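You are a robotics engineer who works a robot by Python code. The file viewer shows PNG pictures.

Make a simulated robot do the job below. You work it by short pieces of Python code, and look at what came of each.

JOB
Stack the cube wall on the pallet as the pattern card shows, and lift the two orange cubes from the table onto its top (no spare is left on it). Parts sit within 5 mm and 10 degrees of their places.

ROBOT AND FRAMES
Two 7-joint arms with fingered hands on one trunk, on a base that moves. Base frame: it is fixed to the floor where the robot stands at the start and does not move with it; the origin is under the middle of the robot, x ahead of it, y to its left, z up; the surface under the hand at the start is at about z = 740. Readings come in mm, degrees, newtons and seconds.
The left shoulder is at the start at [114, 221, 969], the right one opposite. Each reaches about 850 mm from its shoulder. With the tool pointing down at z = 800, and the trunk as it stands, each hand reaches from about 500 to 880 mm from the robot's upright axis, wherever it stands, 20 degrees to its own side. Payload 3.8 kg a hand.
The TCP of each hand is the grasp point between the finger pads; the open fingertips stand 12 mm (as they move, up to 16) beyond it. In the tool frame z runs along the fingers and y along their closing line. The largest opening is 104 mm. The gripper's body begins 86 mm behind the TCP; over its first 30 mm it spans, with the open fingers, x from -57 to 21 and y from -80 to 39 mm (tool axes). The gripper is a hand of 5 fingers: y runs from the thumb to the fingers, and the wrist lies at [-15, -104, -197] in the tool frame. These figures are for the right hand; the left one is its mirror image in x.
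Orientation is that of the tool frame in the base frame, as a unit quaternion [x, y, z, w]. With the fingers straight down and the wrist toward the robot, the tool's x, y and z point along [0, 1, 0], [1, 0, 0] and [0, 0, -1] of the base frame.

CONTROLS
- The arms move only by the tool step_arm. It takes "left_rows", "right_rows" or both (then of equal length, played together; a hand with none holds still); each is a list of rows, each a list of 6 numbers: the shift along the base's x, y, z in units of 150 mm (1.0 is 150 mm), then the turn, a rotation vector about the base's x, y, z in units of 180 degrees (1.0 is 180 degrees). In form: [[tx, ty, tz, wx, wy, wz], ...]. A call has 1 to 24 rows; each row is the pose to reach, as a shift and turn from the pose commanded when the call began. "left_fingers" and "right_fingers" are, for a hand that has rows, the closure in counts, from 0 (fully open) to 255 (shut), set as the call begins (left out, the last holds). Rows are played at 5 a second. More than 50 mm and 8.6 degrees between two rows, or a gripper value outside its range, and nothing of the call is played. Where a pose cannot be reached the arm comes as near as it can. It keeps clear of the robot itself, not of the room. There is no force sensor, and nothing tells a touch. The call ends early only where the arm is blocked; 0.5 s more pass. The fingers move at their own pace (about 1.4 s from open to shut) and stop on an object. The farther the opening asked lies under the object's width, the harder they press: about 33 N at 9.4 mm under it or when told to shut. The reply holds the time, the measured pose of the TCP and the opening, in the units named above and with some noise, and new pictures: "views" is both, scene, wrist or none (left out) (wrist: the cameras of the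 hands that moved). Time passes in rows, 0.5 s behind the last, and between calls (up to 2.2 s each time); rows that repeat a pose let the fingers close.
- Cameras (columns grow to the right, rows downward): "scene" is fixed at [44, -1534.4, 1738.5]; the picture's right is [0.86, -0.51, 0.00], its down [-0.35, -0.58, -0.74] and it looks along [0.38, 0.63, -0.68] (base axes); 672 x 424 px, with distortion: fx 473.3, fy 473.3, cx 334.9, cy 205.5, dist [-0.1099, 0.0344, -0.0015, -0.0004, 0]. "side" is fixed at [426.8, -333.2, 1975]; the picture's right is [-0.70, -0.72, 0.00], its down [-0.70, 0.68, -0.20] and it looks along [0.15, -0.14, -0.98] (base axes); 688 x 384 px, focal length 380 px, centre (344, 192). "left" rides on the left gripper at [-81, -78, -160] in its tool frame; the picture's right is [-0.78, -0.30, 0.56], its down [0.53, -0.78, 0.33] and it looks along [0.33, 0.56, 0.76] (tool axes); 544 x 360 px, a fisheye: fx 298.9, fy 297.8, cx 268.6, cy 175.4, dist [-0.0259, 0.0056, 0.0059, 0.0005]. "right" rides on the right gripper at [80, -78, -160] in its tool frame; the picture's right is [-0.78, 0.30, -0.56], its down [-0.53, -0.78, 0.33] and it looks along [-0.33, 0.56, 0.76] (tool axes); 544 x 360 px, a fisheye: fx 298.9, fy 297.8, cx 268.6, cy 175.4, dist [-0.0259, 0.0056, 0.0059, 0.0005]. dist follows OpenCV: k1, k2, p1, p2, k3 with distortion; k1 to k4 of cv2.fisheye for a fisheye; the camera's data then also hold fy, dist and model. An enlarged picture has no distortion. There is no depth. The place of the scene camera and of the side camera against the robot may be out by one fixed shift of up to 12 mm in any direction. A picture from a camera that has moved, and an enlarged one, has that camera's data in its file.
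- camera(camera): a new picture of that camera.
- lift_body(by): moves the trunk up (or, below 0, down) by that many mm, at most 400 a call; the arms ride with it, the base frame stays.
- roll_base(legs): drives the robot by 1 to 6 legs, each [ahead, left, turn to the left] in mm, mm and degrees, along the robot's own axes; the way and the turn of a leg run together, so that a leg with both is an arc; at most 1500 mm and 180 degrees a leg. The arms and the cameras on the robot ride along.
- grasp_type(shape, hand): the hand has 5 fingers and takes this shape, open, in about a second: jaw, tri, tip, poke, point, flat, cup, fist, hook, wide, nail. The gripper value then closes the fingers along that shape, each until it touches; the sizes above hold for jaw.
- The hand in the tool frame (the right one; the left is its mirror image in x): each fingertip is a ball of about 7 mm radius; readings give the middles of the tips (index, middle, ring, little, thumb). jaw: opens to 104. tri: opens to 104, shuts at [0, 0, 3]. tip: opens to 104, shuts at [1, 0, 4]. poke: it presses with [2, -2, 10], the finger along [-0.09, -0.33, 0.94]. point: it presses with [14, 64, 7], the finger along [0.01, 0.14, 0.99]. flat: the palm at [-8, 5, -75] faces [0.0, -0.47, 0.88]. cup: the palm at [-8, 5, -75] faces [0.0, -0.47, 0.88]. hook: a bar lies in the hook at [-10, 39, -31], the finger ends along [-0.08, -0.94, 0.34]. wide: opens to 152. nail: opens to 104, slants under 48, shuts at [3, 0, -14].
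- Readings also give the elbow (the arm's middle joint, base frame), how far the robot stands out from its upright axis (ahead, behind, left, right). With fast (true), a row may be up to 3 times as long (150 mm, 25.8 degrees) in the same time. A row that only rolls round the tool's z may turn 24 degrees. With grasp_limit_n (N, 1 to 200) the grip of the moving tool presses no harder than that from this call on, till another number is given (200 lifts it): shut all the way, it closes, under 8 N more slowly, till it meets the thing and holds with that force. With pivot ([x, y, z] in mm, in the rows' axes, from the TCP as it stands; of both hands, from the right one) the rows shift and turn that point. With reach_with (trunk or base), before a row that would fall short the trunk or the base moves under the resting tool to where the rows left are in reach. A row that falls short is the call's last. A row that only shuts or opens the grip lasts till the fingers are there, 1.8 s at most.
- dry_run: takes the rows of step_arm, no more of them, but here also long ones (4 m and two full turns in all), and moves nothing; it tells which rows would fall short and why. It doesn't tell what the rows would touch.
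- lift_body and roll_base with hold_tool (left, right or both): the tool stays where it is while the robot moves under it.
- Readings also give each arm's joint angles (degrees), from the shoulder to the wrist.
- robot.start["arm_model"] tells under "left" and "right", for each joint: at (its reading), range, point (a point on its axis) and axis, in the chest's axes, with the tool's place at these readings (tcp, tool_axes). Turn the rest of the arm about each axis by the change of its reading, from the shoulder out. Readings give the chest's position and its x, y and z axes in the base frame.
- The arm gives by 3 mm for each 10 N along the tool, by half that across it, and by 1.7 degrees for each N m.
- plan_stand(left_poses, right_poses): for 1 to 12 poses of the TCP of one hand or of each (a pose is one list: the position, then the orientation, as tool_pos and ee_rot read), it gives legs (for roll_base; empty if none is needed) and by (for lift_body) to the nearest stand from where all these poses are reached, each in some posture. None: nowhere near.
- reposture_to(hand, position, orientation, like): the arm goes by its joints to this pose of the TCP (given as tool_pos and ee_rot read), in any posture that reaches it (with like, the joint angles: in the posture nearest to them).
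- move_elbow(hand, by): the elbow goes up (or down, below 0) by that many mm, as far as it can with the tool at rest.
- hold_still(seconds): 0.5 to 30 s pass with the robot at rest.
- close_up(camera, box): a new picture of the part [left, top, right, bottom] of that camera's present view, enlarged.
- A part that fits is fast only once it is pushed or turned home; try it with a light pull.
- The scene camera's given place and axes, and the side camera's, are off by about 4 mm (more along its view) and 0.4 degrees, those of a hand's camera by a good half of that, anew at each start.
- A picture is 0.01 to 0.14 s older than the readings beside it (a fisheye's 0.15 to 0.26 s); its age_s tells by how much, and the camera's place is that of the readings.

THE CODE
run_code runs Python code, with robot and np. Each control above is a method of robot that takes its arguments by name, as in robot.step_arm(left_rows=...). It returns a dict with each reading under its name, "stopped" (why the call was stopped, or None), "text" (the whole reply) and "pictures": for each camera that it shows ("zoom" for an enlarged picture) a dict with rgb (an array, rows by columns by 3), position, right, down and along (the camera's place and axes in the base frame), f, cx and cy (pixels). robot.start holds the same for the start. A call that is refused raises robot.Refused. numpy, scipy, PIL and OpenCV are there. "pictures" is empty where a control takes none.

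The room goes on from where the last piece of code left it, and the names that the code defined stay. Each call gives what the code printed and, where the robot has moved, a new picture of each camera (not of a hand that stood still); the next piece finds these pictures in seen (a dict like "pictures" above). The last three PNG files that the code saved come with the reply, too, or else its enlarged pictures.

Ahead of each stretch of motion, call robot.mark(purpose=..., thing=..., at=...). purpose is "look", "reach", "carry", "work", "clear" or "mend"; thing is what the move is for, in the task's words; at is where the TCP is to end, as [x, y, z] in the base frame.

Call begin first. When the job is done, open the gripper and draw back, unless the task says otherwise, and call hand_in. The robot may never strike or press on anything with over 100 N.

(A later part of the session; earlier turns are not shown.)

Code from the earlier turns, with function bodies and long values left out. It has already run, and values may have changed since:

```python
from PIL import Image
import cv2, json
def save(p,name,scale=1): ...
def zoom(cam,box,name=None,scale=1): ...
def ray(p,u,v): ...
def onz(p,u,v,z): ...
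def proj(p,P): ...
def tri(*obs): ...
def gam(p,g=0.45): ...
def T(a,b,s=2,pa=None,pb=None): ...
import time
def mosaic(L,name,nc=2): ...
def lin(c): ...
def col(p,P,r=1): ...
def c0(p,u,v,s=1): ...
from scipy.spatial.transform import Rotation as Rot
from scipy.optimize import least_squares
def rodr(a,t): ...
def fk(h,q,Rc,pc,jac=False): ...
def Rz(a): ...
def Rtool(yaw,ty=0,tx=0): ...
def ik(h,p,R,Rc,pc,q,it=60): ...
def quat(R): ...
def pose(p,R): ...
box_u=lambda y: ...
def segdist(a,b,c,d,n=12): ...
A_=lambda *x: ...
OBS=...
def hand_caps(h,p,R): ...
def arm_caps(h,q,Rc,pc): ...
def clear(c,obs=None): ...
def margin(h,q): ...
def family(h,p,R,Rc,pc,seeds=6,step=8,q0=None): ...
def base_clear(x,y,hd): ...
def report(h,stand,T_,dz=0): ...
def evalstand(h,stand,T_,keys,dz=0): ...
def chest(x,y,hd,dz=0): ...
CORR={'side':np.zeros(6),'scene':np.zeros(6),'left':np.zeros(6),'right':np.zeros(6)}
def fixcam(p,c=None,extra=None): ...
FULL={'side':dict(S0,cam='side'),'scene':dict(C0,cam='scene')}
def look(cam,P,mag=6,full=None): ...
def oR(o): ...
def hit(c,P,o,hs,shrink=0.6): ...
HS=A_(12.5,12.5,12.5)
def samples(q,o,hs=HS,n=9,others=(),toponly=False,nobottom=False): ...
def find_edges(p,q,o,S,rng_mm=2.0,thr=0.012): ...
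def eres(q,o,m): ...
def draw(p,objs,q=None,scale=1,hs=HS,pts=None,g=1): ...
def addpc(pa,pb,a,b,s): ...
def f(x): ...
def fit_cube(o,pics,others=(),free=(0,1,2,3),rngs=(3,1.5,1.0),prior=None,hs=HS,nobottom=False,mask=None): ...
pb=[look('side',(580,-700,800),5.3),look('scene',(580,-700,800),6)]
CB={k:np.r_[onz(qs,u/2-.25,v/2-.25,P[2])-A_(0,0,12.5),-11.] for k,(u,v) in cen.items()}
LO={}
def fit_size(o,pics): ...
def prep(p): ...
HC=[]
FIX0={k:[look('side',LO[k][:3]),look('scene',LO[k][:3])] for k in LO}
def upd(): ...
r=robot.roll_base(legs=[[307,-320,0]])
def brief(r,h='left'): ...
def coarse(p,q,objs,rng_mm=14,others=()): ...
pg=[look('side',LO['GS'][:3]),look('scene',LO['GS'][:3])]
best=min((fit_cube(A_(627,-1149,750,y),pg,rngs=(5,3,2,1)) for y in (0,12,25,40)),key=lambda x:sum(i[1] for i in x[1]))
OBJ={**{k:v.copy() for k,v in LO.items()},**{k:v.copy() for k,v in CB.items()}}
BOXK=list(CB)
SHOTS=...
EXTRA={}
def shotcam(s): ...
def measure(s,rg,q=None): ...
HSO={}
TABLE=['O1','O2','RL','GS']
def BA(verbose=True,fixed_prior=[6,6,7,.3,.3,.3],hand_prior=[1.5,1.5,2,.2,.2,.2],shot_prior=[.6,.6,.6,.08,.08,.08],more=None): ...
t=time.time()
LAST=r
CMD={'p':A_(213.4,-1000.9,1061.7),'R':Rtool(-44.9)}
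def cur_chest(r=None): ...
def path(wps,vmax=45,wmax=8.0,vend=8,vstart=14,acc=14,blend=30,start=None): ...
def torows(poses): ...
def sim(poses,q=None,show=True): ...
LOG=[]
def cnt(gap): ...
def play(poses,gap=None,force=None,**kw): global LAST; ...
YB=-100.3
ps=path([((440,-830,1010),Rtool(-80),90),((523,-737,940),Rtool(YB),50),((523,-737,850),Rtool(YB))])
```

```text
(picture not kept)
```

```python
CMD['p']=A_(213.4,-1001.2,1062.2); CMD['R']=Rtool(-45.0)
ps=path([((430,-830,1060),Rtool(-80),90),((523,-737,990),Rtool(YB))],vend=20)
sim(ps); r=play(ps,gap=35); print(r['left_elbow'],r['left_fingertips'])
upd(); print(FULL['left']['position']-CMD['R']@A_(-81,-78,-160)-CMD['p'])
Image.new('RGB',(8,8)).save('a.png')
```

```text
sim rows 12 end q [  95.   65.  -31.   97.  104. -101.  -20.] elb [ 454. -426.  956.] clr 52 elb head row 2 margin 0 j5 row 0
t 9.5 cmd [ 523. -737.  990.] err [ 1.1 -1.   1.3] [-0.3  0.   0.3] gap 35.8 q [111  72 -52  97 112 -93 -23] chz 987.1 clr 95 fing
[445.3, -401.0, 990.8] [[-0.1, 25.4, 3.2], [9.1, -3.7, -47.0], [24.9, -7.0, -54.6], [36.8, -8.6, -60.8], [-0.2, -25.1, 2.7]]
[ 0.7 -1.1  0.7]
at 10 s; pictures: scene, left, side, a.png
```

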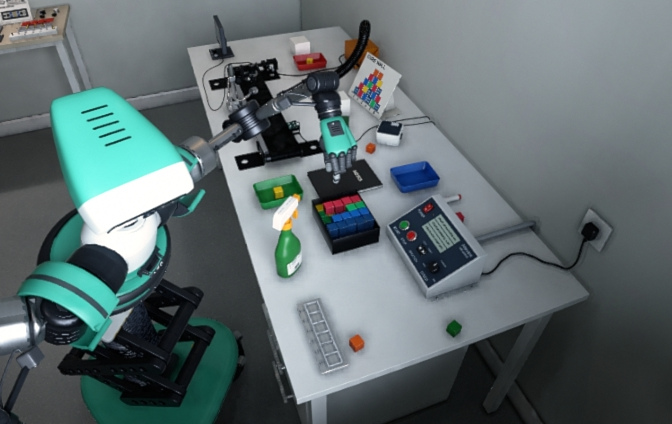

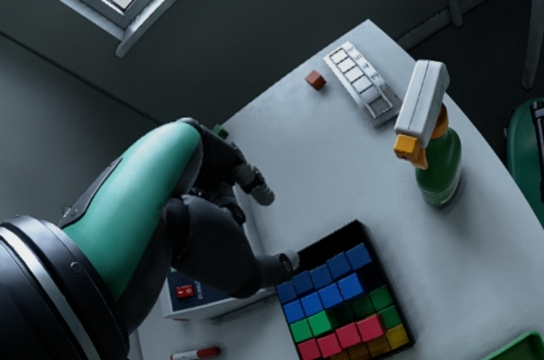

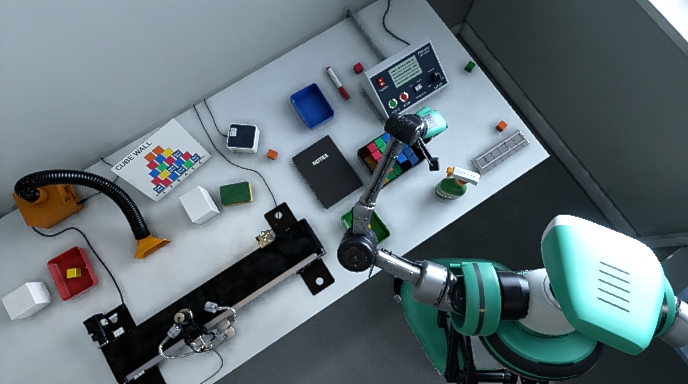

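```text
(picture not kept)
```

```python
def addshot(id_,P,names,mag=6,gone=(),co=True,rg=1.3):
    p=look('left',P,mag); s=dict(p=p,n=names,id=id_,gone=gone); q=shotcam(s)
    if co: q,sh=coarse(p,q,[OBJ[k] for k in names],6); print(id_,names,sh)
    measure(s,rg,q); SHOTS.append(s); return s
s1=addshot('l3',(570,-700,800),['R2','R3','R4','G2','B2','B3','B4','D3','D4','D5'],3.5)
s2=addshot('l3',OBJ['O1'][:3],['O1'])
PAL_L3=look('left',(345,-985,755),4)
d1=draw(s1['p'],[OBJ[k] for k in s1['n']]); d2=draw(s2['p'],[OBJ['O1']])
ps=path([((523,-737,835),Rtool(YB))]); sim(ps); r=play(ps); upd(); print(FULL['left']['position']-CMD['R']@A_(-81,-78,-160)-CMD['p'],r['left_fingertips'])
tipsW=CMD['p']+np.array(r['left_fingertips'])@CMD['R'].T
TL4=look('left',CMD['p']+A_(0,0,-20),2.6); TC4=look('scene',CMD['p']+A_(0,0,-10),6); TS4=look('side',CMD['p'],6)
mosaic([d1,d2],'a.png')
mosaic([draw(TL4,[OBJ[k] for k in ['D5','D4','B4']],pts=tipsW,scale=1.5,g=0.7),draw(TC4,[OBJ['D5']],pts=tipsW,scale=1.5,g=0.7)],'b.png')
```

```text
l3 ['R2', 'R3', 'R4', 'G2', 'B2', 'B3', 'B4', 'D3', 'D4', 'D5'] [-1.5  0. ]
l3 ['O1'] [-0.4  1.4]
sim rows 7 end q [ 93.  85. -61. 109. 111. -69. -33.] elb [ 416. -346.  970.] clr 56 palm head row 4 margin 23 j5 row 0
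t 11.3 cmd [ 523. -737.  835.] err [-1.3 -0.7  1.3] [-0.1  0.   0.2] gap 35.8 q [ 90  85 -58 110 111 -69 -32] chz 987.0 clr 58 palm
[-0.7 -1.7  2.5] [[-0.1, 25.4, 3.2], [9.1, -3.7, -47.0], [24.9, -7.0, -54.6], [36.8, -8.6, -60.8], [-0.2, -25.1, 2.7]]
at 11 s; pictures: scene, left, side, a.png
```

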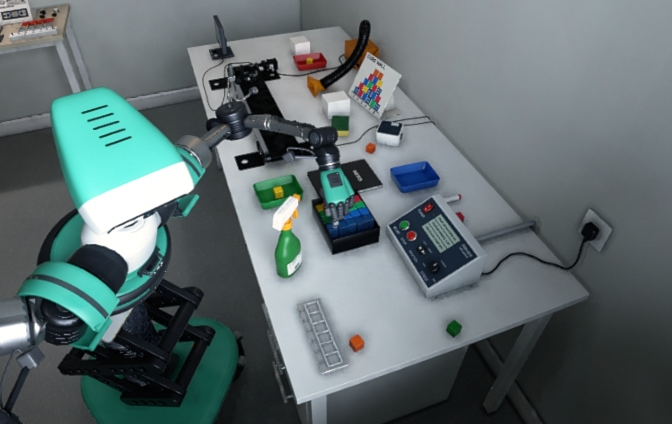

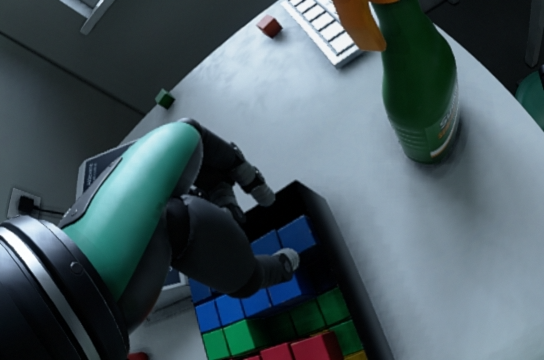

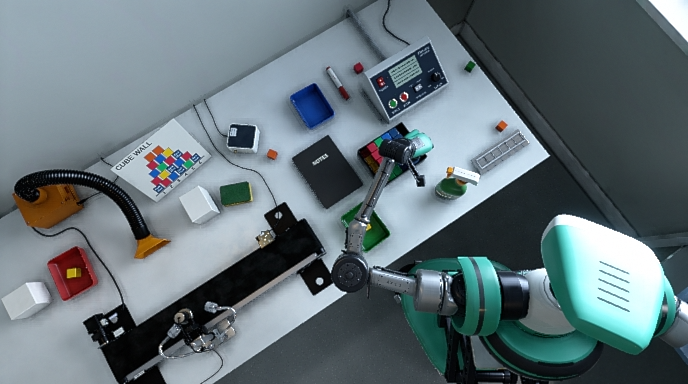

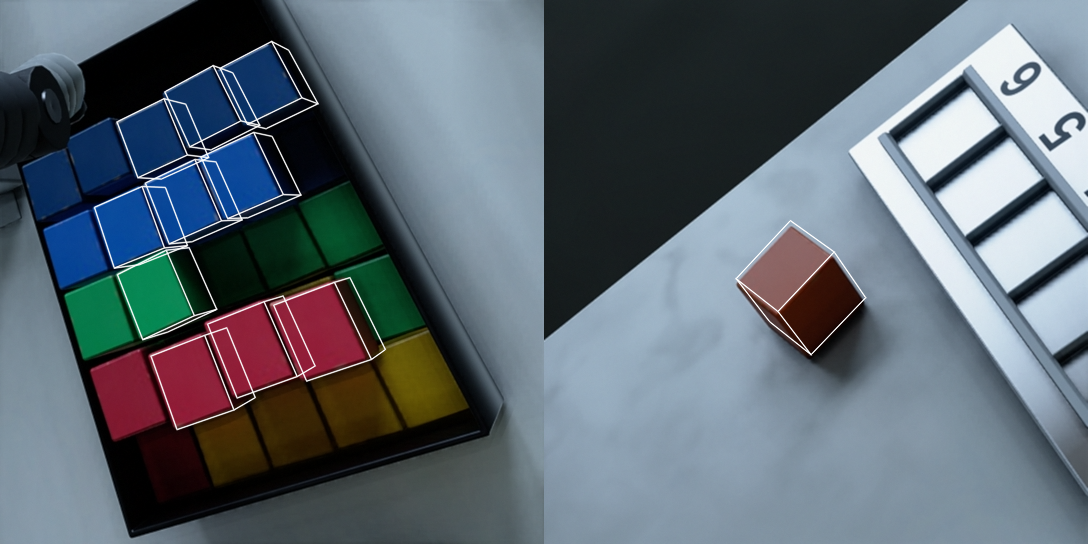

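View /workdir/runs/start0/b.png

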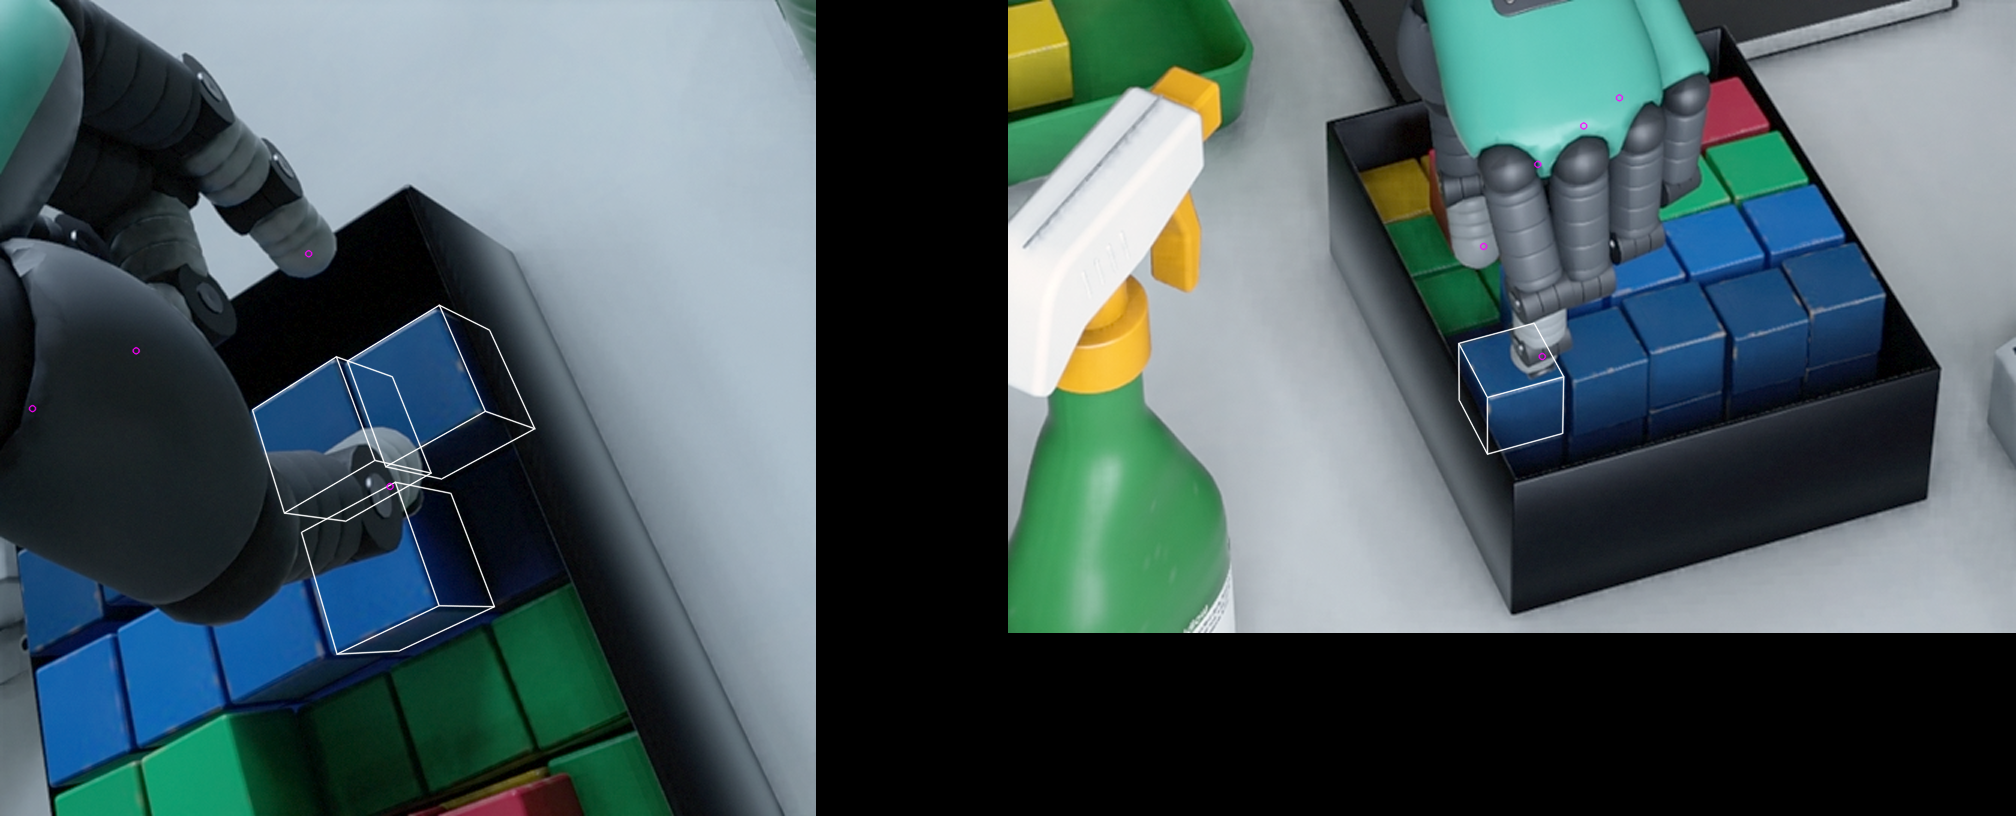

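```python
CAMP=A_(-81,-78,-160)
def tool_from_cam(p):
    B=np.stack([p['right'],p['down'],p['along']],1); U_,_,Vt=np.linalg.svd(B); B=U_@Vt
    R=B@BCAM.T; return np.array(p['position'])-R@CAMP,R
p0=robot.start['pictures']['left']; B0=np.stack([p0['right'],p0['down'],p0['along']],1)
Bs=[]
for pic,rr in [(p0,robot.start),(FULL['left'],LAST)]:
    B=np.stack([pic['right'],pic['down'],pic['along']],1); Bs.append(Rot.from_quat(rr['left_ee_rot']).as_matrix().T@B)
print(np.round(Bs[0],4).tolist(),np.round(Bs[1],4).tolist())
U_,_,Vt=np.linalg.svd(Bs[0]+Bs[1]); BCAM=U_@Vt
pt,Rt=tool_from_cam(FULL['left']); print(pt,np.degrees(Rot.from_matrix(Rt@CMD['R'].T).as_rotvec()).round(2).tolist())
tips=np.array(LAST['left_fingertips'])[[0,4]]
def circ(p,q,P,rad=7,scale=2,g=0.7):
    im=draw(p,[],q,scale,g=g)
    for X in P:
        d=X-q['position']; d/=np.linalg.norm(d); a=np.cross(d,[0,0,1.]); a/=np.linalg.norm(a); b=np.cross(d,a)
        uv=proj(q,[X+rad*(np.cos(t)*a+np.sin(t)*b) for t in np.linspace(0,6.283,40)])
        cv2.polylines(im,[np.round(((uv+.5)*scale-.5)*16).astype(np.int32)],True,(255,0,255),1,cv2.LINE_AA,4)
    return im
tw=pt+tips@Rt.T
za=look('left',pt+Rt@A_(0,0,3),4.5); zb=look('scene',pt,6)
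u,v=proj(fixcam(zb),pt)[0].astype(int)
mosaic([circ(za,fixcam(za),tw,scale=1.3),circ(zb,fixcam(zb),tw,scale=3.5)[int(3.5*v)-350:int(3.5*v)+350,int(3.5*u)-300:int(3.5*u)+300]],'a.png')
```

```text
[[-0.7775, 0.5343, 0.3316], [-0.2957, -0.7761, 0.557], [0.5551, 0.335, 0.7614]] [[-0.7751, 0.5352, 0.3357], [-0.2951, -0.7766, 0.5566], [0.5587, 0.3322, 0.7599]]
[ 523.1 -738.8  837.9] [-0.13, -0.12, 0.23]
at 11 s; pictures: a.png
```

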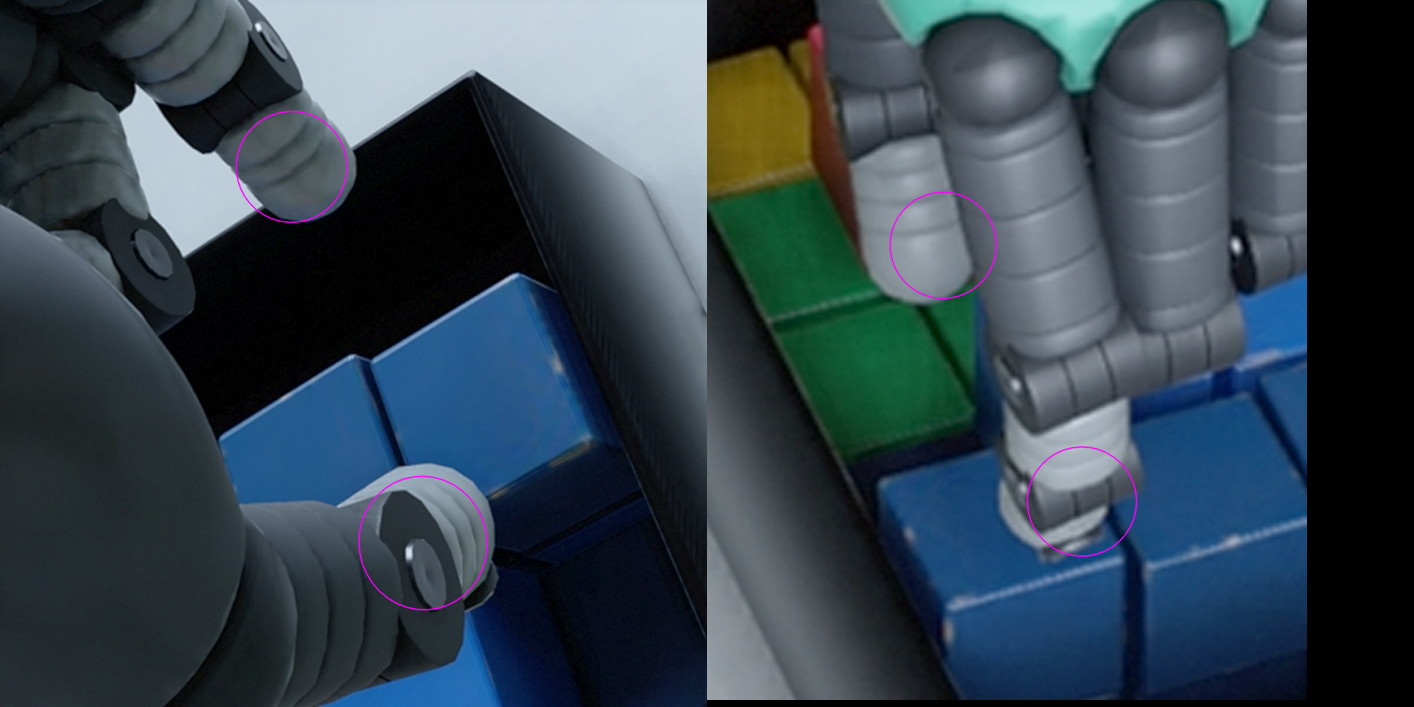

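```python
from scipy.sparse import lil_matrix
def rv2R(v): return Rot.from_rotvec(np.radians(v)).as_matrix()
def handcam(p,tp,tR,c=None):
    q=dict(p); B=tR@BCAM; q['position']=tp+tR@CAMP; q['right'],q['down'],q['along']=B.T; return fixcam(q,c)
def avg_pose(L):
    return np.mean([x[0] for x in L],0),Rot.from_matrix([x[1] for x in L]).mean().as_matrix()
def rd_pose(r): return A_(*r['left_tool_pos']),Rot.from_quat(r['left_ee_rot']).as_matrix()
TP={}
s3=addshot('l4',(560,-715,800),['G2','B2','B3','B4','D5','D4'],3); s4=addshot('l4',OBJ['O1'][:3],['O1']); s5=addshot('l4',OBJ['GS'][:3],['GS'])
s6=addshot('l4',(580,-660,800),['R3','R4'],5)
pics_by={s['id']:s['p'] for s in SHOTS if s['id']}
# zooms of the fisheye are turned toward their box, so use the full pictures' places
print({i:p['position'] for i,p in pics_by.items()},{i:np.round(p['along'],2).tolist() for i,p in pics_by.items()},FULL['left']['along'].round(2).tolist(),[np.round(s['p']['along'],2).tolist() for s in (s3,s4,s5)],[(s['p']['cx'],s['p']['cy']) for s in (s3,s4,s5)])
Image.new('RGB',(8,8)).save('a.png')
```

```text
l4 ['G2', 'B2', 'B3', 'B4', 'D5', 'D4'] [-0.7 -0.3]
l4 ['O1'] [0.  0.9]
l4 ['GS'] [ 0.4 -0.8]
l4 ['R3', 'R4'] [-1.3 -0.6]
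{'r0': array([ 281.2, -395.1, 1158.8]), 'l0': array([ 409.1, -178.5, 1222.4]), 'l1': array([ 107.4, -562.8, 1221.4]), 'r1': array([-134.6, -630.1, 1160.6]), 'l2': array([  101.2, -1003.5,  1222.6]), 'r2': array([ -140.5, -1066.5,  1160.9]), 'l3': array([ 458. , -646.9, 1150.7]), 'l4': array([ 456.6, -647.5,  997.5])} {'r0': [0.56, -0.33, -0.76], 'l0': [0.56, 0.33, -0.76], 'l1': [0.63, -0.15, -0.76], 'r1': [0.16, -0.63, -0.76], 'l2': [0.63, -0.16, -0.76], 'r2': [0.16, -0.63, -0.76], 'l3': [0.23, -0.61, -0.76], 'l4': [0.23, -0.61, -0.76]} [0.23, -0.61, -0.76] [[0.23, -0.61, -0.76], [0.23, -0.61, -0.76], [0.23, -0.61, -0.76]] [(241.2, -59.0), (266.6, 1116.5), (830.9, 680.9)]
at 11 s; pictures: a.png
```

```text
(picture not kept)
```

```python
RD={'l0':robot.start,'l1':HC[1]['r'],'l2':HC[2]['r'],'l3':LOG[0]['r'],'l4':LOG[1]['r']}
for i in RD: TP[i]=avg_pose([rd_pose(RD[i]),tool_from_cam(pics_by[i])])
def tpose(i,e=None):
    e=EXTRA.get(i,np.zeros(6)) if e is None else e
    return TP[i][0]+e[:3],rv2R(e[3:])@TP[i][1]
for i in RD: EXTRA[i]=np.zeros(6)
def shotcam(s,C=None,E=None):
    C=C or CORR; E=EXTRA if E is None else E; p=s['p']
    if p['cam']=='left':
        if s['id'] not in TP: return fixcam(p)
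        return handcam(p,*tpose(s['id'],E.get(s['id'],np.zeros(6))),C['left'])
    return fixcam(p,C[p['cam']],E.get(s['id']))
ub,vb=u,v
PTS=[(dict(p=za,id='l4'),tips[0],A_(301.5,165.5)/1.3-.5,0.4),(dict(p=za,id='l4'),tips[1],A_(430.5,531.5)/1.3-.5,0.6),
     (dict(p=zb,id=None),tips[1],(A_(918-707+int(3.5*ub)-300,246+int(3.5*vb)-350)+.5)/3.5-.5,0.5),(dict(p=zb,id=None),tips[0],(A_(1057-707+int(3.5*ub)-300,501+int(3.5*vb)-350)+.5)/3.5-.5,0.9)]
PTS=[x+('l4',) for x in PTS]
BIAS=np.zeros(3)
def camshift(c,x):
    f=FULL[c]; return np.stack([f['right'],f['down'],f['along']],1)@x[:3]
def BA(verbose=True,nfev=15):
    global BIAS
    cams=['side','scene','left','right']; ids=sorted({s['id'] for s in SHOTS if s['id']}); ks=list(OBJ); b=27+6*len(ids)
    x0=np.concatenate([CORR[c] for c in cams]+[BIAS]+[EXTRA.get(i,np.zeros(6)) for i in ids]+[OBJ[k] for k in ks])
    def un(x):
        return {c:x[6*i:6*i+6] for i,c in enumerate(cams)},x[24:27],{c:x[27+6*i:33+6*i] for i,c in enumerate(ids)},{k:x[b+4*i:b+4*i+4] for i,k in enumerate(ks)}
    rob=lambda r:np.sign(r)*np.sqrt(np.log1p(r*r))
    ci=lambda c:list(range(6*cams.index(c),6*cams.index(c)+6)); ii=lambda i:list(range(27+6*ids.index(i),33+6*ids.index(i))) if i else []; ki=lambda k:list(range(b+4*ks.index(k),b+4*ks.index(k)+4))
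    def f(x,mode=0):
        C,Bi,E,O=un(x); out=[]; dep=[]
        for s in SHOTS:
            q=shotcam(s,C,E); cam=s['p']['cam']; bi=min(cams.index(cam),2); rr=[]
            for k,m in s['m'].items():
                S=m[0].copy(); S[:,:3]*=1+(Bi[bi]+(0.4 if (k[0]=='Y' and bi<2) else 0))/12.5; r=eres(q,O[k],(S,)+m[1:]); rr.append(r)
                if mode!=2: out.append(rob(r/0.3)*(0.4 if k[0]!='Y' else 0.2)); dep.append(ci(cam)+[24+bi]+ii(s['id'])+ki(k))
            if mode==2: out.append(np.concatenate(rr))
        pr=[]
        for s,X,uv,sg,i in PTS:
            q=shotcam(s,C,E); tp,tR=tpose(i,E[i]); W=tp+tR@X; pr.append((proj(q,W)[0]-uv)*np.linalg.norm(W-q['position'])/q['f'])
            if mode!=2: out.append(pr[-1]/sg); dep.append(ci(s['p']['cam'])+ii(i))
        if mode==2: return out,pr
        a,c=camshift('side',C['side']),camshift('scene',C['scene']); out+=[(a+c)/2/7,(a-c)/5]; dep+=[list(range(12))]*2
        for c in cams: out.append(C[c]/A_(*([99,99,99,.25,.25,.25] if c in('side','scene') else [1.3,1.3,1.8,.15,.15,.15]))); dep.append(ci(c))
        out.append(Bi/0.3); dep.append([24,25,26])
        for i in ids: out.append(E[i]/(A_(.5,.5,.5,.1,.1,.1) if i in TP else A_(.7,.7,.7,.15,.15,.15))); dep.append(ii(i))
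        for G in (TABLE,BOXK):
            for k in G[1:]: out.append(A_(O[k][2]-O[G[0]][2])/0.15); dep.append([ki(k)[2],ki(G[0])[2]])
        if mode==1:
            M=lil_matrix((sum(map(len,out)),len(x))); n=0
            for o,d in zip(out,dep):
                if len(o): M[n:n+len(o),d]=1
                n+=len(o)
            return M
        return np.concatenate(out)
    from scipy.optimize._numdiff import approx_derivative, group_columns
    sp=f(x0,1).tocsc(); gr=group_columns(sp)
    s=least_squares(f,x0,jac=lambda x:approx_derivative(f,x,method='2-point',abs_step=1e-4,sparsity=(sp,gr)).toarray(),x_scale='jac',max_nfev=nfev)
    C,BIAS,E,O=un(s.x); CORR.update(C); EXTRA.update(E); OBJ.update(O)
    if verbose:
        for c in cams: print(c,np.round(CORR[c],2).tolist())
        print('bias',BIAS.round(2).tolist(),{i:np.round(E[i],2).tolist() for i in ids}); a,pr=f(s.x,2)
        print([(sh['id'] or sh['p']['cam'],round(float(np.median(np.abs(r))),2)) for sh,r in zip(SHOTS,a)],np.round(pr,1).tolist())
        sd=np.sqrt(np.diag(np.linalg.inv(s.jac.T@s.jac))); print('sd O1',sd[ki('O1')],'D5',sd[ki('D5')])
t=time.time(); BA(False)
for s in SHOTS: measure(s,1.2)
BA(); print(time.time()-t)
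for k in OBJ: print(k,OBJ[k])
print('tool l4',tpose('l4')[0]-CMD['p'],'l3',tpose('l3')[0]-LOG[0]['cmd'])
Image.new('RGB',(8,8)).save('a.png')
```

```text
side [-4.75, 3.13, 6.33, 0.18, 0.3, 0.04]
scene [0.34, 1.0, 9.42, 0.17, 0.46, -0.07]
left [-0.71, 2.39, -2.38, -0.06, 0.17, 0.04]
right [0.43, -0.86, -1.18, 0.19, 0.07, 0.03]
bias [0.19, 0.11, 0.06] {'l0': [-0.05, -0.02, -0.04, 0.0, 0.02, -0.02], 'l1': [0.02, -0.33, -0.08, -0.01, -0.01, -0.06], 'l2': [-0.18, -0.21, -0.13, -0.04, 0.06, -0.03], 'l3': [-0.14, 0.28, 0.12, 0.01, 0.03, -0.01], 'l4': [0.24, 0.18, 0.02, 0.01, -0.04, 0.08], 'r0': [0.22, 0.03, 0.19, 0.01, -0.15, -0.01], 'r1': [0.11, 0.12, 0.16, -0.02, -0.1, 0.09], 'r2': [-0.12, -0.01, -0.06, 0.0, 0.07, -0.0]}
[('side', 0.08), ('scene', 0.09), ('side', 0.19), ('scene', 0.19), ('side', 0.44), ('scene', 0.18), ('side', 0.46), ('scene', 0.24), ('side', 0.28), ('scene', 0.43), ('side', 0.18), ('scene', 0.1), ('side', 0.14), ('scene', 0.21), ('r0', 0.08), ('r0', 0.13), ('l0', 0.09), ('l1', 0.13), ('l1', 0.08), ('r1', 0.1), ('l2', 0.29), ('r2', 0.2), ('l3', 0.08), ('l3', 0.08), ('l4', 0.15), ('l4', 0.21), ('l4', 0.09), ('l4', 0.23)] [[0.0, -0.2], [0.3, 0.6], [0.7, -0.3], [0.7, -0.3]]
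sd O1 [0.6 0.6 0.7 0.5] D5 [0.4 0.4 0.6 0.6]
16.60876989364624
O1 [  400.6 -1054.2   754.6     2.7]
O2 [ 866.5 -429.1  754.6   24. ]
Y1 [ 479.7 -481.8  758.2  -11.7]
Y2 [1004.4  266.3  761.   -35.7]
RL [ 891.3 -856.9  754.6  -13.5]
GS [  623.2 -1143.3   754.6     8.4]
R1 [ 643.1 -671.8  792.5   -8.6]
R2 [ 615.9 -664.3  792.5   -9.1]
R3 [ 587.9 -662.4  792.5   -9.8]
R4 [ 561.  -655.2  792.5  -11.3]
G1 [ 639.5 -700.5  792.4  -12.8]
G2 [ 612.  -695.9  792.4   -7.8]
B1 [ 635.  -728.   792.4  -11.5]
B2 [ 607.6 -722.7  792.5  -10.2]
B3 [ 580.6 -717.9  792.5   -8.9]
B4 [ 553.6 -712.9  792.5  -10.3]
D1 [ 630.9 -757.1  792.5  -11.4]
D2 [ 603.7 -754.5  792.5  -10.4]
D3 [ 577.9 -746.1  792.5  -11. ]
D4 [ 550.8 -743.8  792.5   -9.1]
D5 [ 524.5 -737.1  792.4   -9.7]
tool l4 [-0.4 -1.1  2.1] l3 [ 1.1 -1.1  1.4]
at 11 s; pictures: a.png
```

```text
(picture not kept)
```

```python
CMD['p']=CMD['p']+A_(0.2,-1.1,1.7); CMD['R']=rv2R([-0.15,-0.03,0.25])@CMD['R']
GZ=7.5   # TCP height above the cube's middle
def down_to(p,R,**kw): return path([(p,R)],vmax=14,vstart=9,vend=4,acc=4,**kw)
o=OBJ['D5']; Rg=Rtool(o[3]-90); pg_=o[:3]+A_(0,0,GZ)
ps=path([(pg_+A_(0,0,22),Rg,6),(pg_,Rg)],vmax=14,vstart=9,vend=4,acc=4)
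r=play(ps)
r=play([(CMD['p'],CMD['R'])],gap=0,force=10); print(r['left_fingertips'])
upd()
def now_pose():
    return avg_pose([rd_pose(LAST),tool_from_cam(FULL['left']),(CMD['p'],CMD['R']),(CMD['p'],CMD['R'])])
def hlook(P,mag=4,pose=None):
    p=look('left',P,mag); p['q']=handcam(p,*(pose or now_pose())); return p
za=hlook(o[:3],4); zb=look('scene',o[:3])
mosaic([draw(za,[o],za['q'],g=0.7),draw(zb,[o],g=0.7)],'a.png')
```

```text
t 12.8 cmd [ 524.5 -737.1  799.9] err [ 0.5  1.2 -1.9] [ 0.   0.1 -0.4] gap 35.8 q [ 86  86 -60 110 110 -64 -35] chz 987.0 clr 50 cam
t 13.9 cmd [ 524.5 -737.1  799.9] err [ 0.6  1.2 -1.6] [-0.1  0.  -0.4] gap 25.4 q [ 86  86 -60 110 110 -64 -35] chz 987.0 clr 51 cam
[[-0.3, 19.4, 4.3], [9.1, -3.5, -49.7], [24.8, -7.2, -57.8], [35.6, -7.6, -64.3], [0.7, -18.7, 2.0]]
at 14 s; pictures: scene, left, side, a.png
```

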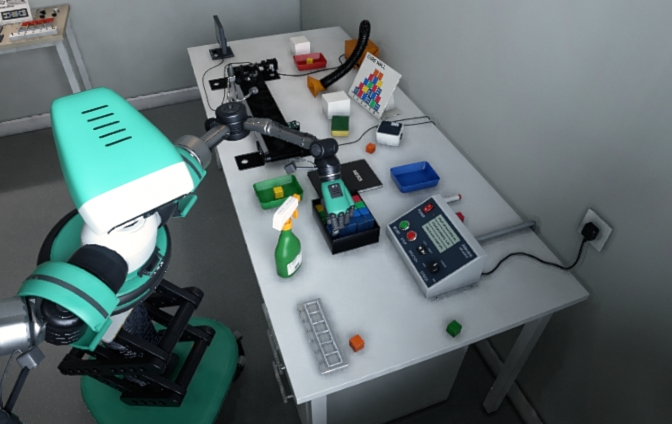

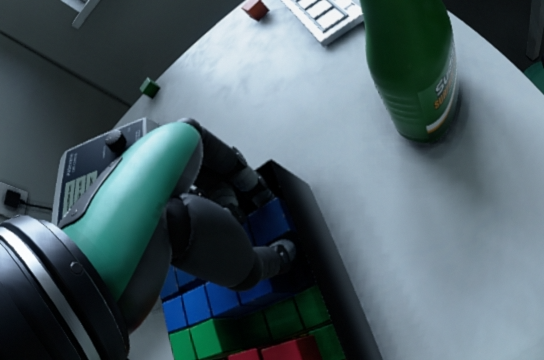

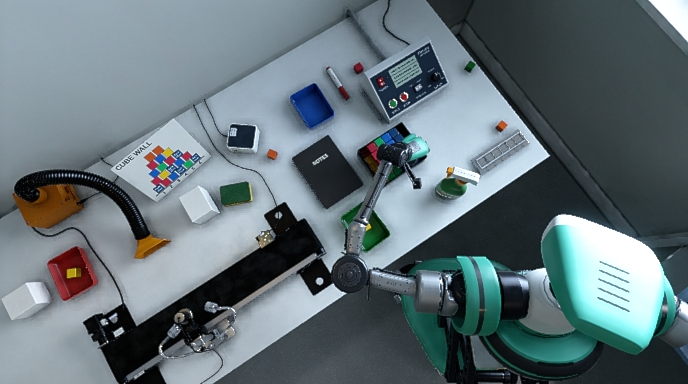

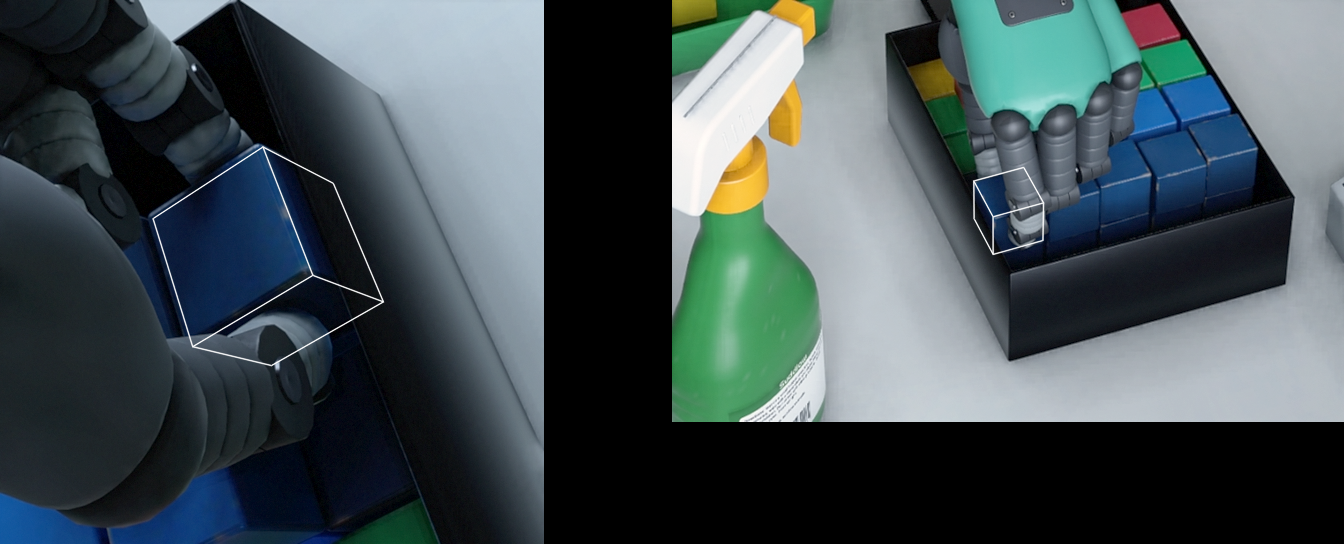

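```python
PV=[(FIX0['pal'][0],fixcam(FIX0['pal'][0])),(FIX0['pal'][1],fixcam(FIX0['pal'][1])),(HC[1]['pics'][1],handcam(HC[1]['pics'][1],*tpose('l1'))),(HC[2]['pics'][0],handcam(HC[2]['pics'][0],*tpose('l2'))),(PAL_L3,handcam(PAL_L3,*tpose('l3')))]
q0_,q1_=PV[0][1],PV[1][1]
for a,b in [((905,121),(903,705)),((1045,296),(674,783)),((391,499),(633,132)),((468,601),(516,167)),((987,257),(729,726)),((910,158),(857,680))]:
    print(tri((q0_,a[0]/2-.25,a[1]/2-.25),(q1_,b[0]/2-.25,b[1]/2-.25)))
def rect(p,q,c,yaw,z,sx=(-105,105),sy=(-24,24),k=6):
    a=np.arange(sx[0],sx[1],1/k); b=np.arange(sy[1],sy[0],-1/k); Aa,Bb=np.meshgrid(a,b)
    P=A_(c[0],c[1],z)+Aa.reshape(-1,1)*(Rz(yaw)@A_(0,-1,0))+Bb.reshape(-1,1)*(Rz(yaw)@A_(1,0,0))
    uv=proj(q,P).reshape(*Aa.shape,2).astype(np.float32); return cv2.remap(p['rgb'],uv[...,0],uv[...,1],cv2.INTER_CUBIC)
ims=[]
for p,q in PV[:2]+PV[3:]:
    im=rect(p,q,(346.5,-987),-11,756).copy()
    for s in range(-90,91,30): cv2.line(im,((s+105)*6,0),((s+105)*6,25),(255,0,0),1); cv2.line(im,((s+105)*6,130),((s+105)*6,160),(255,0,0),1)
    for s in (-15,0,15): 
        for x0 in (0,600,1220): cv2.line(im,(x0,(24-s)*6),(x0+40,(24-s)*6),(255,0,0),1)
    ims.append(im)
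mosaic(ims,'a.png',1)
```

```text
(array([  354.7, -1089.4,   752.3]), [0.1924366720151942, 0.1924366720151661])
(array([  293.4, -1077.7,   752.5]), [0.176970756735963, 0.17697075673572804])
(array([ 382. , -900.1,  755.4]), [0.31545255223613256, 0.31545255223618784])
(array([ 347.5, -893.4,  755.3]), [0.12935656026099968, 0.1293565602610819])
(array([  312.5, -1073. ,   755.6]), [0.12219357737299275, 0.1221935773729789])
(array([  346.8, -1079.4,   756.5]), [0.25433841914606653, 0.2543384191460504])
at 14 s; pictures: a.png
```

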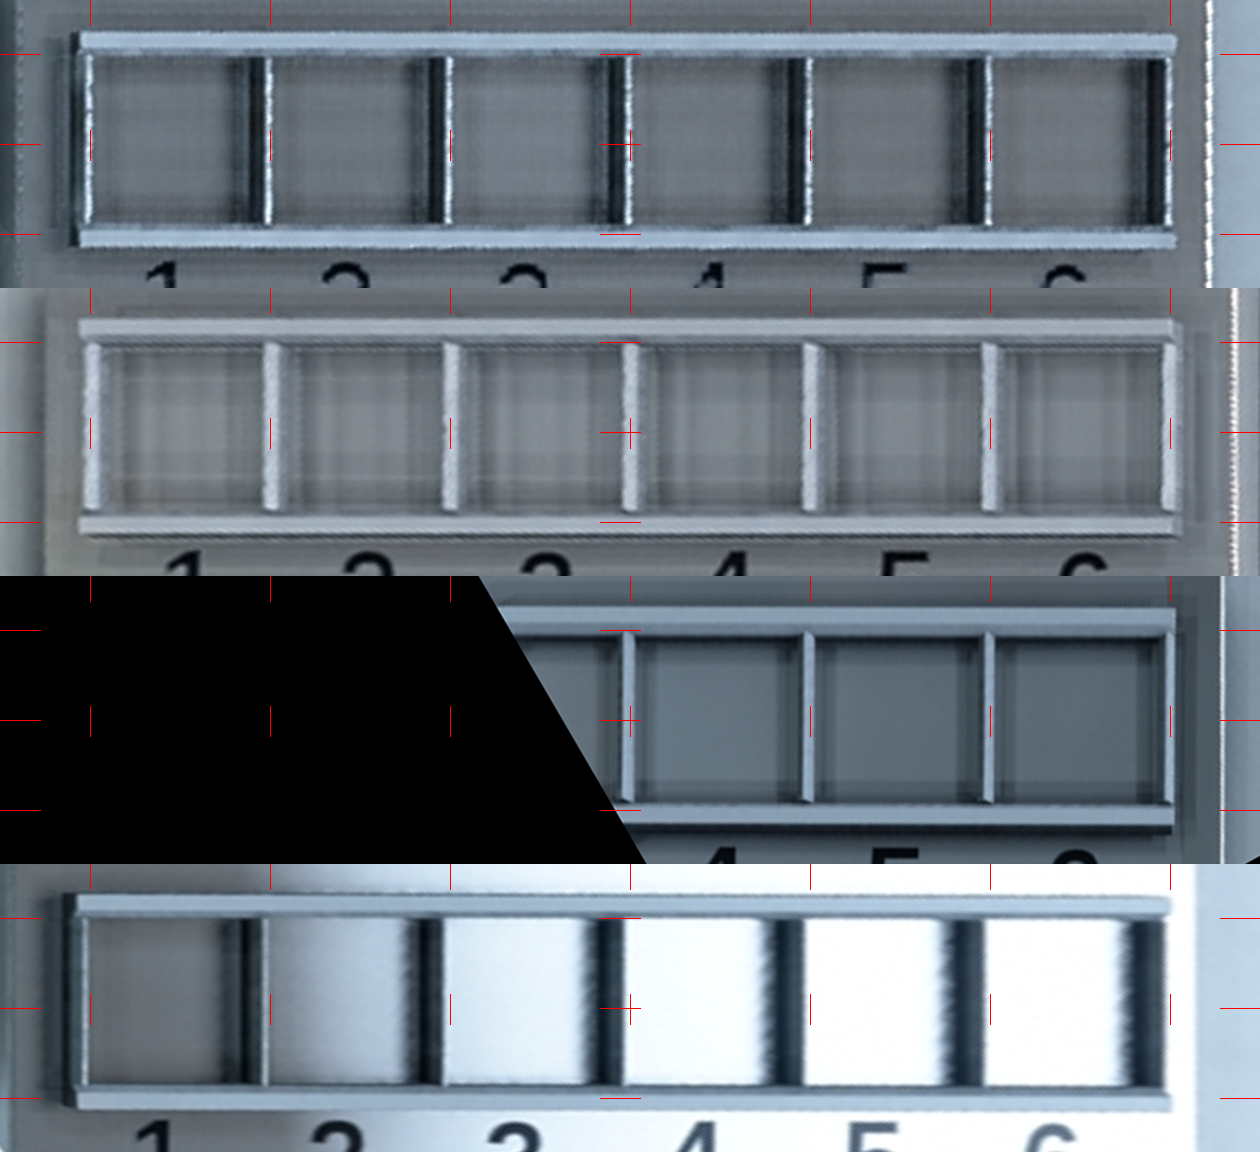

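```python
PAL=dict(c=A_(347.27,-986.69),yaw=-11.1,z=752.1)
def slot(row,i):
    t=Rz(PAL['yaw'])@A_(0,-1,0); s=(i-3.5+0.5*(row-1))*30
    return A_(*PAL['c'],PAL['z']+12.5+25*(row-1))+s*t
YP=PAL['yaw']
def trace(poses,q=None,every=2):
    q=np.array(q if q is not None else LAST['left_joint angles']); Rc,pc=cur_chest()
    for i,(p,R) in enumerate(poses):
        q,n=ik('left',p,R,Rc,pc,q); c,P=arm_caps('left',q,Rc,pc); cl=clear(c)
        if i%every==0 or i==len(poses)-1: print(i,p.round(),q.round(),'elb',P[3].round(),'clr %.0f %s'%cl[:2],'m %.0f j%d'%margin('left',q),'short' if n>1 else '')
    return q
def carry_wps(p0,R0_,tgt,Rt,zt=930):
    return [(p0+A_(0,0,45),R0_,15),(A_(p0[0]+5,p0[1]-15,zt-15),R0_,70),(A_(500,-910,zt+15),Rtool(-68),90),(A_(tgt[0]+8,tgt[1]+3,max(tgt[2]+70,zt-50)),Rz(-6)@Rt,60),(tgt+A_(0,0,25),Rt,10),(tgt,Rt)]
for zt in (930,980):
    ps=path(carry_wps(CMD['p'],CMD['R'],slot(1,4)+A_(0,0,20),Rtool(YP),zt)); print(zt); trace(ps)
Image.new('RGB',(8,8)).save('a.png')
```

```text
930
0 [ 524. -737.  813.] [ 88.  85. -59. 110. 110. -66. -33.] elb [ 414. -343.  967.] clr 51 cam m 34 j3 
2 [ 527. -744.  879.] [ 94.  80. -54. 106. 110. -76. -29.] elb [ 427. -362.  968.] clr 63 palm m 38 j3 
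4 [ 519. -806.  925.] [102.  68. -54. 103.  98. -81.  -8.] elb [ 453. -421.  969.] clr 87 palm m 34 j5 
6 [ 504. -878.  938.] [108.  55. -59. 101.  83. -83.  16.] elb [ 466. -486.  977.] clr 102 wr m 32 j5 
8 [ 472. -925.  932.] [112.  46. -64. 102.  71. -87.  39.] elb [ 466. -534.  986.] clr 76 fore m 28 j5 
10 [ 429. -953.  914.] [113.  37. -69. 104.  62. -95.  62.] elb [ 459. -578.  991.] clr 38 fore2 m 20 j5 
12 [ 385. -979.  894.] [ 114.   26.  -74.  101.   58. -105.   82.] elb [ 440. -634.  994.] clr 9 fore2 m 10 j5 
14 [  349. -1000.   847.] [ 111.   15.  -78.   96.   54. -112.  100.] elb [ 414. -681.  978.] clr -26 elb m 3 j5 
16 [  344. -1001.   792.] [ 107.   14.  -82.   96.   50. -110.  106.] elb [ 410. -684.  952.] clr -54 fore2 m 5 j5 
17 [  344. -1001.   785.] [ 106.   14.  -83.   96.   50. -109.  106.] elb [ 410. -684.  949.] clr -59 fore2 m 6 j5 
980
0 [ 524. -737.  813.] [ 88.  85. -59. 110. 110. -66. -33.] elb [ 414. -343.  967.] clr 51 cam m 34 j3 
2 [ 526. -741.  879.] [ 94.  81. -54. 107. 111. -76. -29.] elb [ 425. -360.  969.] clr 62 palm m 37 j3 
4 [ 526. -768.  959.] [104.  70. -50.  99. 106. -88. -18.] elb [ 449. -409.  976.] clr 99 fing m 27 j5 
6 [ 513. -842.  982.] [111.  57. -55.  97.  92. -88.   4.] elb [ 464. -472.  990.] clr 129 palm m 27 j5 
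8 [ 491. -905.  988.] [116.  47. -60.  95.  80. -89.  25.] elb [ 465. -527. 1006.] clr 113 fore2 m 26 j5 
10 [ 451. -939.  974.] [118.  39. -66.  99.  70. -94.  48.] elb [ 459. -565. 1015.] clr 80 fore2 m 21 j5 
12 [ 407. -966.  954.] [ 120.   30.  -71.   99.   64. -103.   70.] elb [ 445. -611. 1023.] clr 53 fore2 m 12 j5 
14 [ 364. -992.  929.] [ 120.   18.  -75.   94.   61. -111.   89.] elb [ 419. -664. 1024.] clr 15 elb m 4 j5 
16 [  347. -1000.   847.] [ 113.   15.  -81.   95.   56. -111.  102.] elb [ 412. -682.  988.] clr -22 elb m 4 j5 
18 [  344. -1001.   792.] [ 109.   15.  -85.   96.   53. -108.  107.] elb [ 411. -684.  963.] clr -45 fore2 m 7 j5 
19 [  344. -1001.   785.] [ 108.   15.  -85.   96.   52. -108.  108.] elb [ 411. -683.  959.] clr -50 fore2 m 7 j5
at 14 s; pictures: a.png
```

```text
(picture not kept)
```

```python
Rc,pc=cur_chest()
def fam_show(p,R,q0,dz=0,step=10):
    F=family('left',p,R,Rc,pc+A_(0,0,dz),seeds=1,step=step,q0=q0); F.sort(key=lambda q:q[2])
    for q in F:
        c,P=arm_caps('left',q,Rc,pc+A_(0,0,dz)); print('  ',q.round(),'elb',P[3].round(),'clr %.0f %s'%clear(c)[:2],'m %.0f j%d'%margin('left',q))
for i in (1,4,6):
    print('slot',i); fam_show(slot(1,i)+A_(0,0,7),Rtool(YP),[142,20,-121,105,75,-81,118],step=12)
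print('box'); fam_show(CMD['p'],CMD['R'],LAST['left_joint angles'],step=15)
ps=path(carry_wps(CMD['p'],CMD['R'],slot(1,4)+A_(0,0,20),Rtool(YP),930))
q,_=ik('left',ps[-1][0],ps[-1][1],Rc,pc,[145,12,-122,100,85,-80,120]); trace(ps[::-1],q)
Image.new('RGB',(8,8)).save('a.png')
```

```text
slot 1
   [ 169.   -1. -145.  117.  101.  -50.  125.] elb [ 282. -651. 1207.] clr 54 palm m 1 j0
   [ 165.    5. -141.  117.   96.  -57.  126.] elb [ 314. -644. 1194.] clr 54 palm m 5 j0
   [ 160.   10. -136.  117.   90.  -64.  127.] elb [ 344. -636. 1177.] clr 54 palm m 10 j0
   [ 155.   15. -132.  117.   86.  -70.  127.] elb [ 371. -630. 1156.] clr 52 fore m 15 j0
   [ 149.   20. -126.  117.   81.  -76.  126.] elb [ 394. -624. 1131.] clr 41 fore m 21 j2
   [ 143.   23. -120.  117.   77.  -83.  125.] elb [ 413. -619. 1105.] clr 29 fore m 27 j2
   [ 136.   26. -114.  117.   73.  -88.  123.] elb [ 428. -615. 1077.] clr 17 fore m 27 j5
   [ 129.   29. -108.  117.   68.  -94.  121.] elb [ 439. -612. 1048.] clr 5 fore m 21 j5
   [ 123.   30. -101.  117.   64.  -99.  119.] elb [ 447. -610. 1019.] clr -8 fore m 16 j5
   [ 116.   31.  -95.  117.   59. -104.  116.] elb [ 450. -609.  990.] clr -21 fore m 11 j5
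   [ 109.   31.  -88.  117.   55. -108.  113.] elb [ 451. -608.  962.] clr -35 fore m 7 j5
   [ 102.   31.  -82.  117.   50. -112.  110.] elb [ 448. -609.  934.] clr -47 fore m 3 j5
slot 4
   [ 161.  -12. -143.   96.  112.  -54.  116.] elb [ 259. -708. 1173.] clr 127 fore m 4 j2
   [ 157.   -7. -139.   96.  105.  -59.  118.] elb [ 287. -704. 1163.] clr 116 fore m 8 j2
   [ 153.   -3. -134.   96.   98.  -65.  119.] elb [ 314. -700. 1149.] clr 102 fore2 m 13 j2
   [ 148.    2. -129.   96.   92.  -71.  120.] elb [ 338. -696. 1131.] clr 84 fore2 m 18 j2
   [ 142.    5. -123.   96.   86.  -77.  120.] elb [ 360. -692. 1110.] clr 65 fore2 m 24 j2
   [ 137.    9. -117.   96.   80.  -83.  119.] elb [ 378. -689. 1086.] clr 47 fore2 m 30 j2
   [ 131.   11. -111.   96.   74.  -88.  118.] elb [ 392. -687. 1061.] clr 28 fore2 m 27 j5
   [ 125.   13. -105.   96.   69.  -93.  116.] elb [ 403. -685. 1034.] clr 8 fore2 m 22 j5
   [119.  14. -98.  96.  63. -98. 114.] elb [ 409. -684. 1006.] clr -14 fore2 m 17 j5
   [ 113.   15.  -92.   96.   57. -103.  111.] elb [ 412. -683.  978.] clr -37 fore2 m 12 j5
   [ 107.   15.  -86.   96.   51. -107.  108.] elb [ 411. -683.  951.] clr -59 fore2 m 8 j5
   [ 101.   14.  -80.   96.   44. -111.  104.] elb [ 407. -683.  924.] clr -55 fore2 m 4 j5
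   [  95.   13.  -74.   96.   37. -114.  100.] elb [ 399. -684.  899.] clr -60 fore2 m 1 j5
slot 6
   [ 154.  -20. -144.   79.  118.  -58.  109.] elb [ 243. -743. 1138.] clr 135 elb m 3 j1
   [ 151.  -16. -139.   79.  110.  -62.  111.] elb [ 267. -741. 1131.] clr 117 elb m 7 j1
   [ 147.  -12. -133.   79.  103.  -67.  113.] elb [ 289. -738. 1119.] clr 99 elb m 11 j1
   [ 142.   -8. -128.   79.   95.  -72.  113.] elb [ 310. -735. 1104.] clr 79 elb m 15 j1
   [ 138.   -5. -122.   79.   88.  -78.  114.] elb [ 329. -733. 1087.] clr 59 elb m 18 j1
   [ 133.   -2. -116.   79.   82.  -83.  113.] elb [ 345. -731. 1066.] clr 37 elb m 21 j1
   [ 127.    0. -109.   79.   75.  -88.  112.] elb [ 357. -730. 1044.] clr 14 elb m 23 j1
   [ 122.    2. -103.   79.   68.  -92.  110.] elb [ 366. -728. 1020.] clr -9 elb m 23 j5
   [116.   3. -97.  79.  61. -97. 108.] elb [ 371. -728.  995.] clr -32 elb m 18 j5
   [ 111.    3.  -90.   79.   54. -101.  106.] elb [ 373. -727.  971.] clr -50 elb m 14 j5
   [ 106.    3.  -84.   79.   47. -105.  103.] elb [ 371. -727.  947.] clr -56 fore2 m 10 j5
   [ 100.    2.  -78.   79.   40. -108.   99.] elb [ 366. -728.  923.] clr -54 elb m 7 j5
   [  95.    1.  -72.   79.   32. -111.   95.] elb [ 358. -728.  901.] clr -51 elb m 4 j5
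   [  91.   -1.  -66.   79.   24. -113.   91.] elb [ 347. -729.  881.] clr -61 elb m 2 j5
   [  86.   -3.  -61.   79.   16. -115.   86.] elb [ 334. -731.  862.] clr -60 elb m 0 j5
box
   [ 169.   83. -146.  110.  117.  -58.  -37.] elb [ 411. -341. 1002.] clr 49 cam m 1 j2
   [ 159.   85. -136.  110.  115.  -59.  -36.] elb [ 412. -341.  994.] clr 49 cam m 11 j0
   [ 148.   85. -125.  110.  114.  -60.  -36.] elb [ 412. -341.  988.] clr 49 cam m 22 j0
   [ 138.   86. -114.  110.  113.  -61.  -36.] elb [ 413. -341.  984.] clr 49 cam m 32 j0
   [ 128.   86. -103.  110.  113.  -61.  -35.] elb [ 413. -341.  980.] clr 49 cam m 34 j3
   [117.  86. -92. 110. 112. -62. -35.] elb [ 413. -341.  977.] clr 49 cam m 34 j3
   [107.  86. -82. 110. 111. -63. -35.] elb [ 413. -341.  973.] clr 49 cam m 34 j3
   [ 97.  86. -71. 110. 111. -63. -34.] elb [ 413. -341.  970.] clr 49 cam m 34 j3
   [ 86.  86. -60. 110. 110. -64. -34.] elb [ 414. -342.  966.] clr 49 cam m 34 j3
   [ 76.  85. -49. 110. 109. -65. -34.] elb [ 414. -342.  961.] clr 49 cam m 34 j3
   [ 66.  84. -38. 110. 108. -66. -33.] elb [ 414. -343.  954.] clr 49 cam m 34 j3
   [ 56.  82. -27. 110. 106. -68. -33.] elb [ 414. -345.  944.] clr 49 cam m 34 j3
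   [ 48.  79. -17. 110. 103. -71. -32.] elb [ 414. -349.  926.] clr 49 cam m 34 j3
   [ 43.  73.  -8. 110.  98. -77. -31.] elb [ 413. -358.  898.] clr 49 cam m 34 j3
   [ 41.  64.  -1. 110.  92. -84. -30.] elb [ 409. -375.  863.] clr 49 cam m 31 j5
   [ 41.  55.   4. 110.  85. -92. -30.] elb [ 403. -400.  828.] clr 49 cam m 23 j5
   [  43.   46.    8.  110.   78. -101.  -32.] elb [ 395. -431.  797.] clr 49 cam m 14 j5
   [  45.   37.   12.  110.   71. -108.  -34.] elb [ 385. -466.  774.] clr 49 cam m 7 j5
0 [  344. -1001.   785.] [ 142.    7. -121.   96.   85.  -79.  119.] elb [ 364. -688. 1110.] clr 68 fore2 m 26 j2 
2 [  345. -1001.   813.] [ 145.    8. -119.   95.   87.  -81.  116.] elb [ 363. -679. 1121.] clr 85 fore2 m 25 j0 
4 [ 364. -992.  881.] [ 150.   16. -115.   98.   89.  -80.  101.] elb [ 377. -636. 1145.] clr 122 fore m 20 j0 
6 [ 407. -966.  904.] [ 152.   30. -115.  103.   87.  -72.   81.] elb [ 409. -574. 1138.] clr 105 wr m 18 j0 
8 [ 451. -939.  923.] [ 152.   42. -114.  104.   89.  -65.   56.] elb [ 430. -521. 1117.] clr 105 wr m 18 j0 
10 [ 490. -905.  937.] [ 150.   52. -111.  101.   98.  -62.   28.] elb [ 441. -478. 1091.] clr 108 wr m 20 j0 
12 [ 512. -843.  932.] [ 148.   64. -109.  102.  108.  -64.    1.] elb [ 441. -424. 1057.] clr 94 palm m 22 j0 
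14 [ 526. -768.  913.] [ 147.   76. -107.  104.  117.  -71.  -25.] elb [ 429. -373. 1021.] clr 78 palm m 23 j0 
16 [ 525. -737.  840.] [ 142.   85. -111.  109.  115.  -66.  -33.] elb [ 414. -344.  991.] clr 59 cam m 28 j0 
17 [ 524. -737.  813.] [ 139.   86. -113.  110.  114.  -62.  -35.] elb [ 413. -341.  986.] clr 51 cam m 31 j0
at 14 s; pictures: a.png
```

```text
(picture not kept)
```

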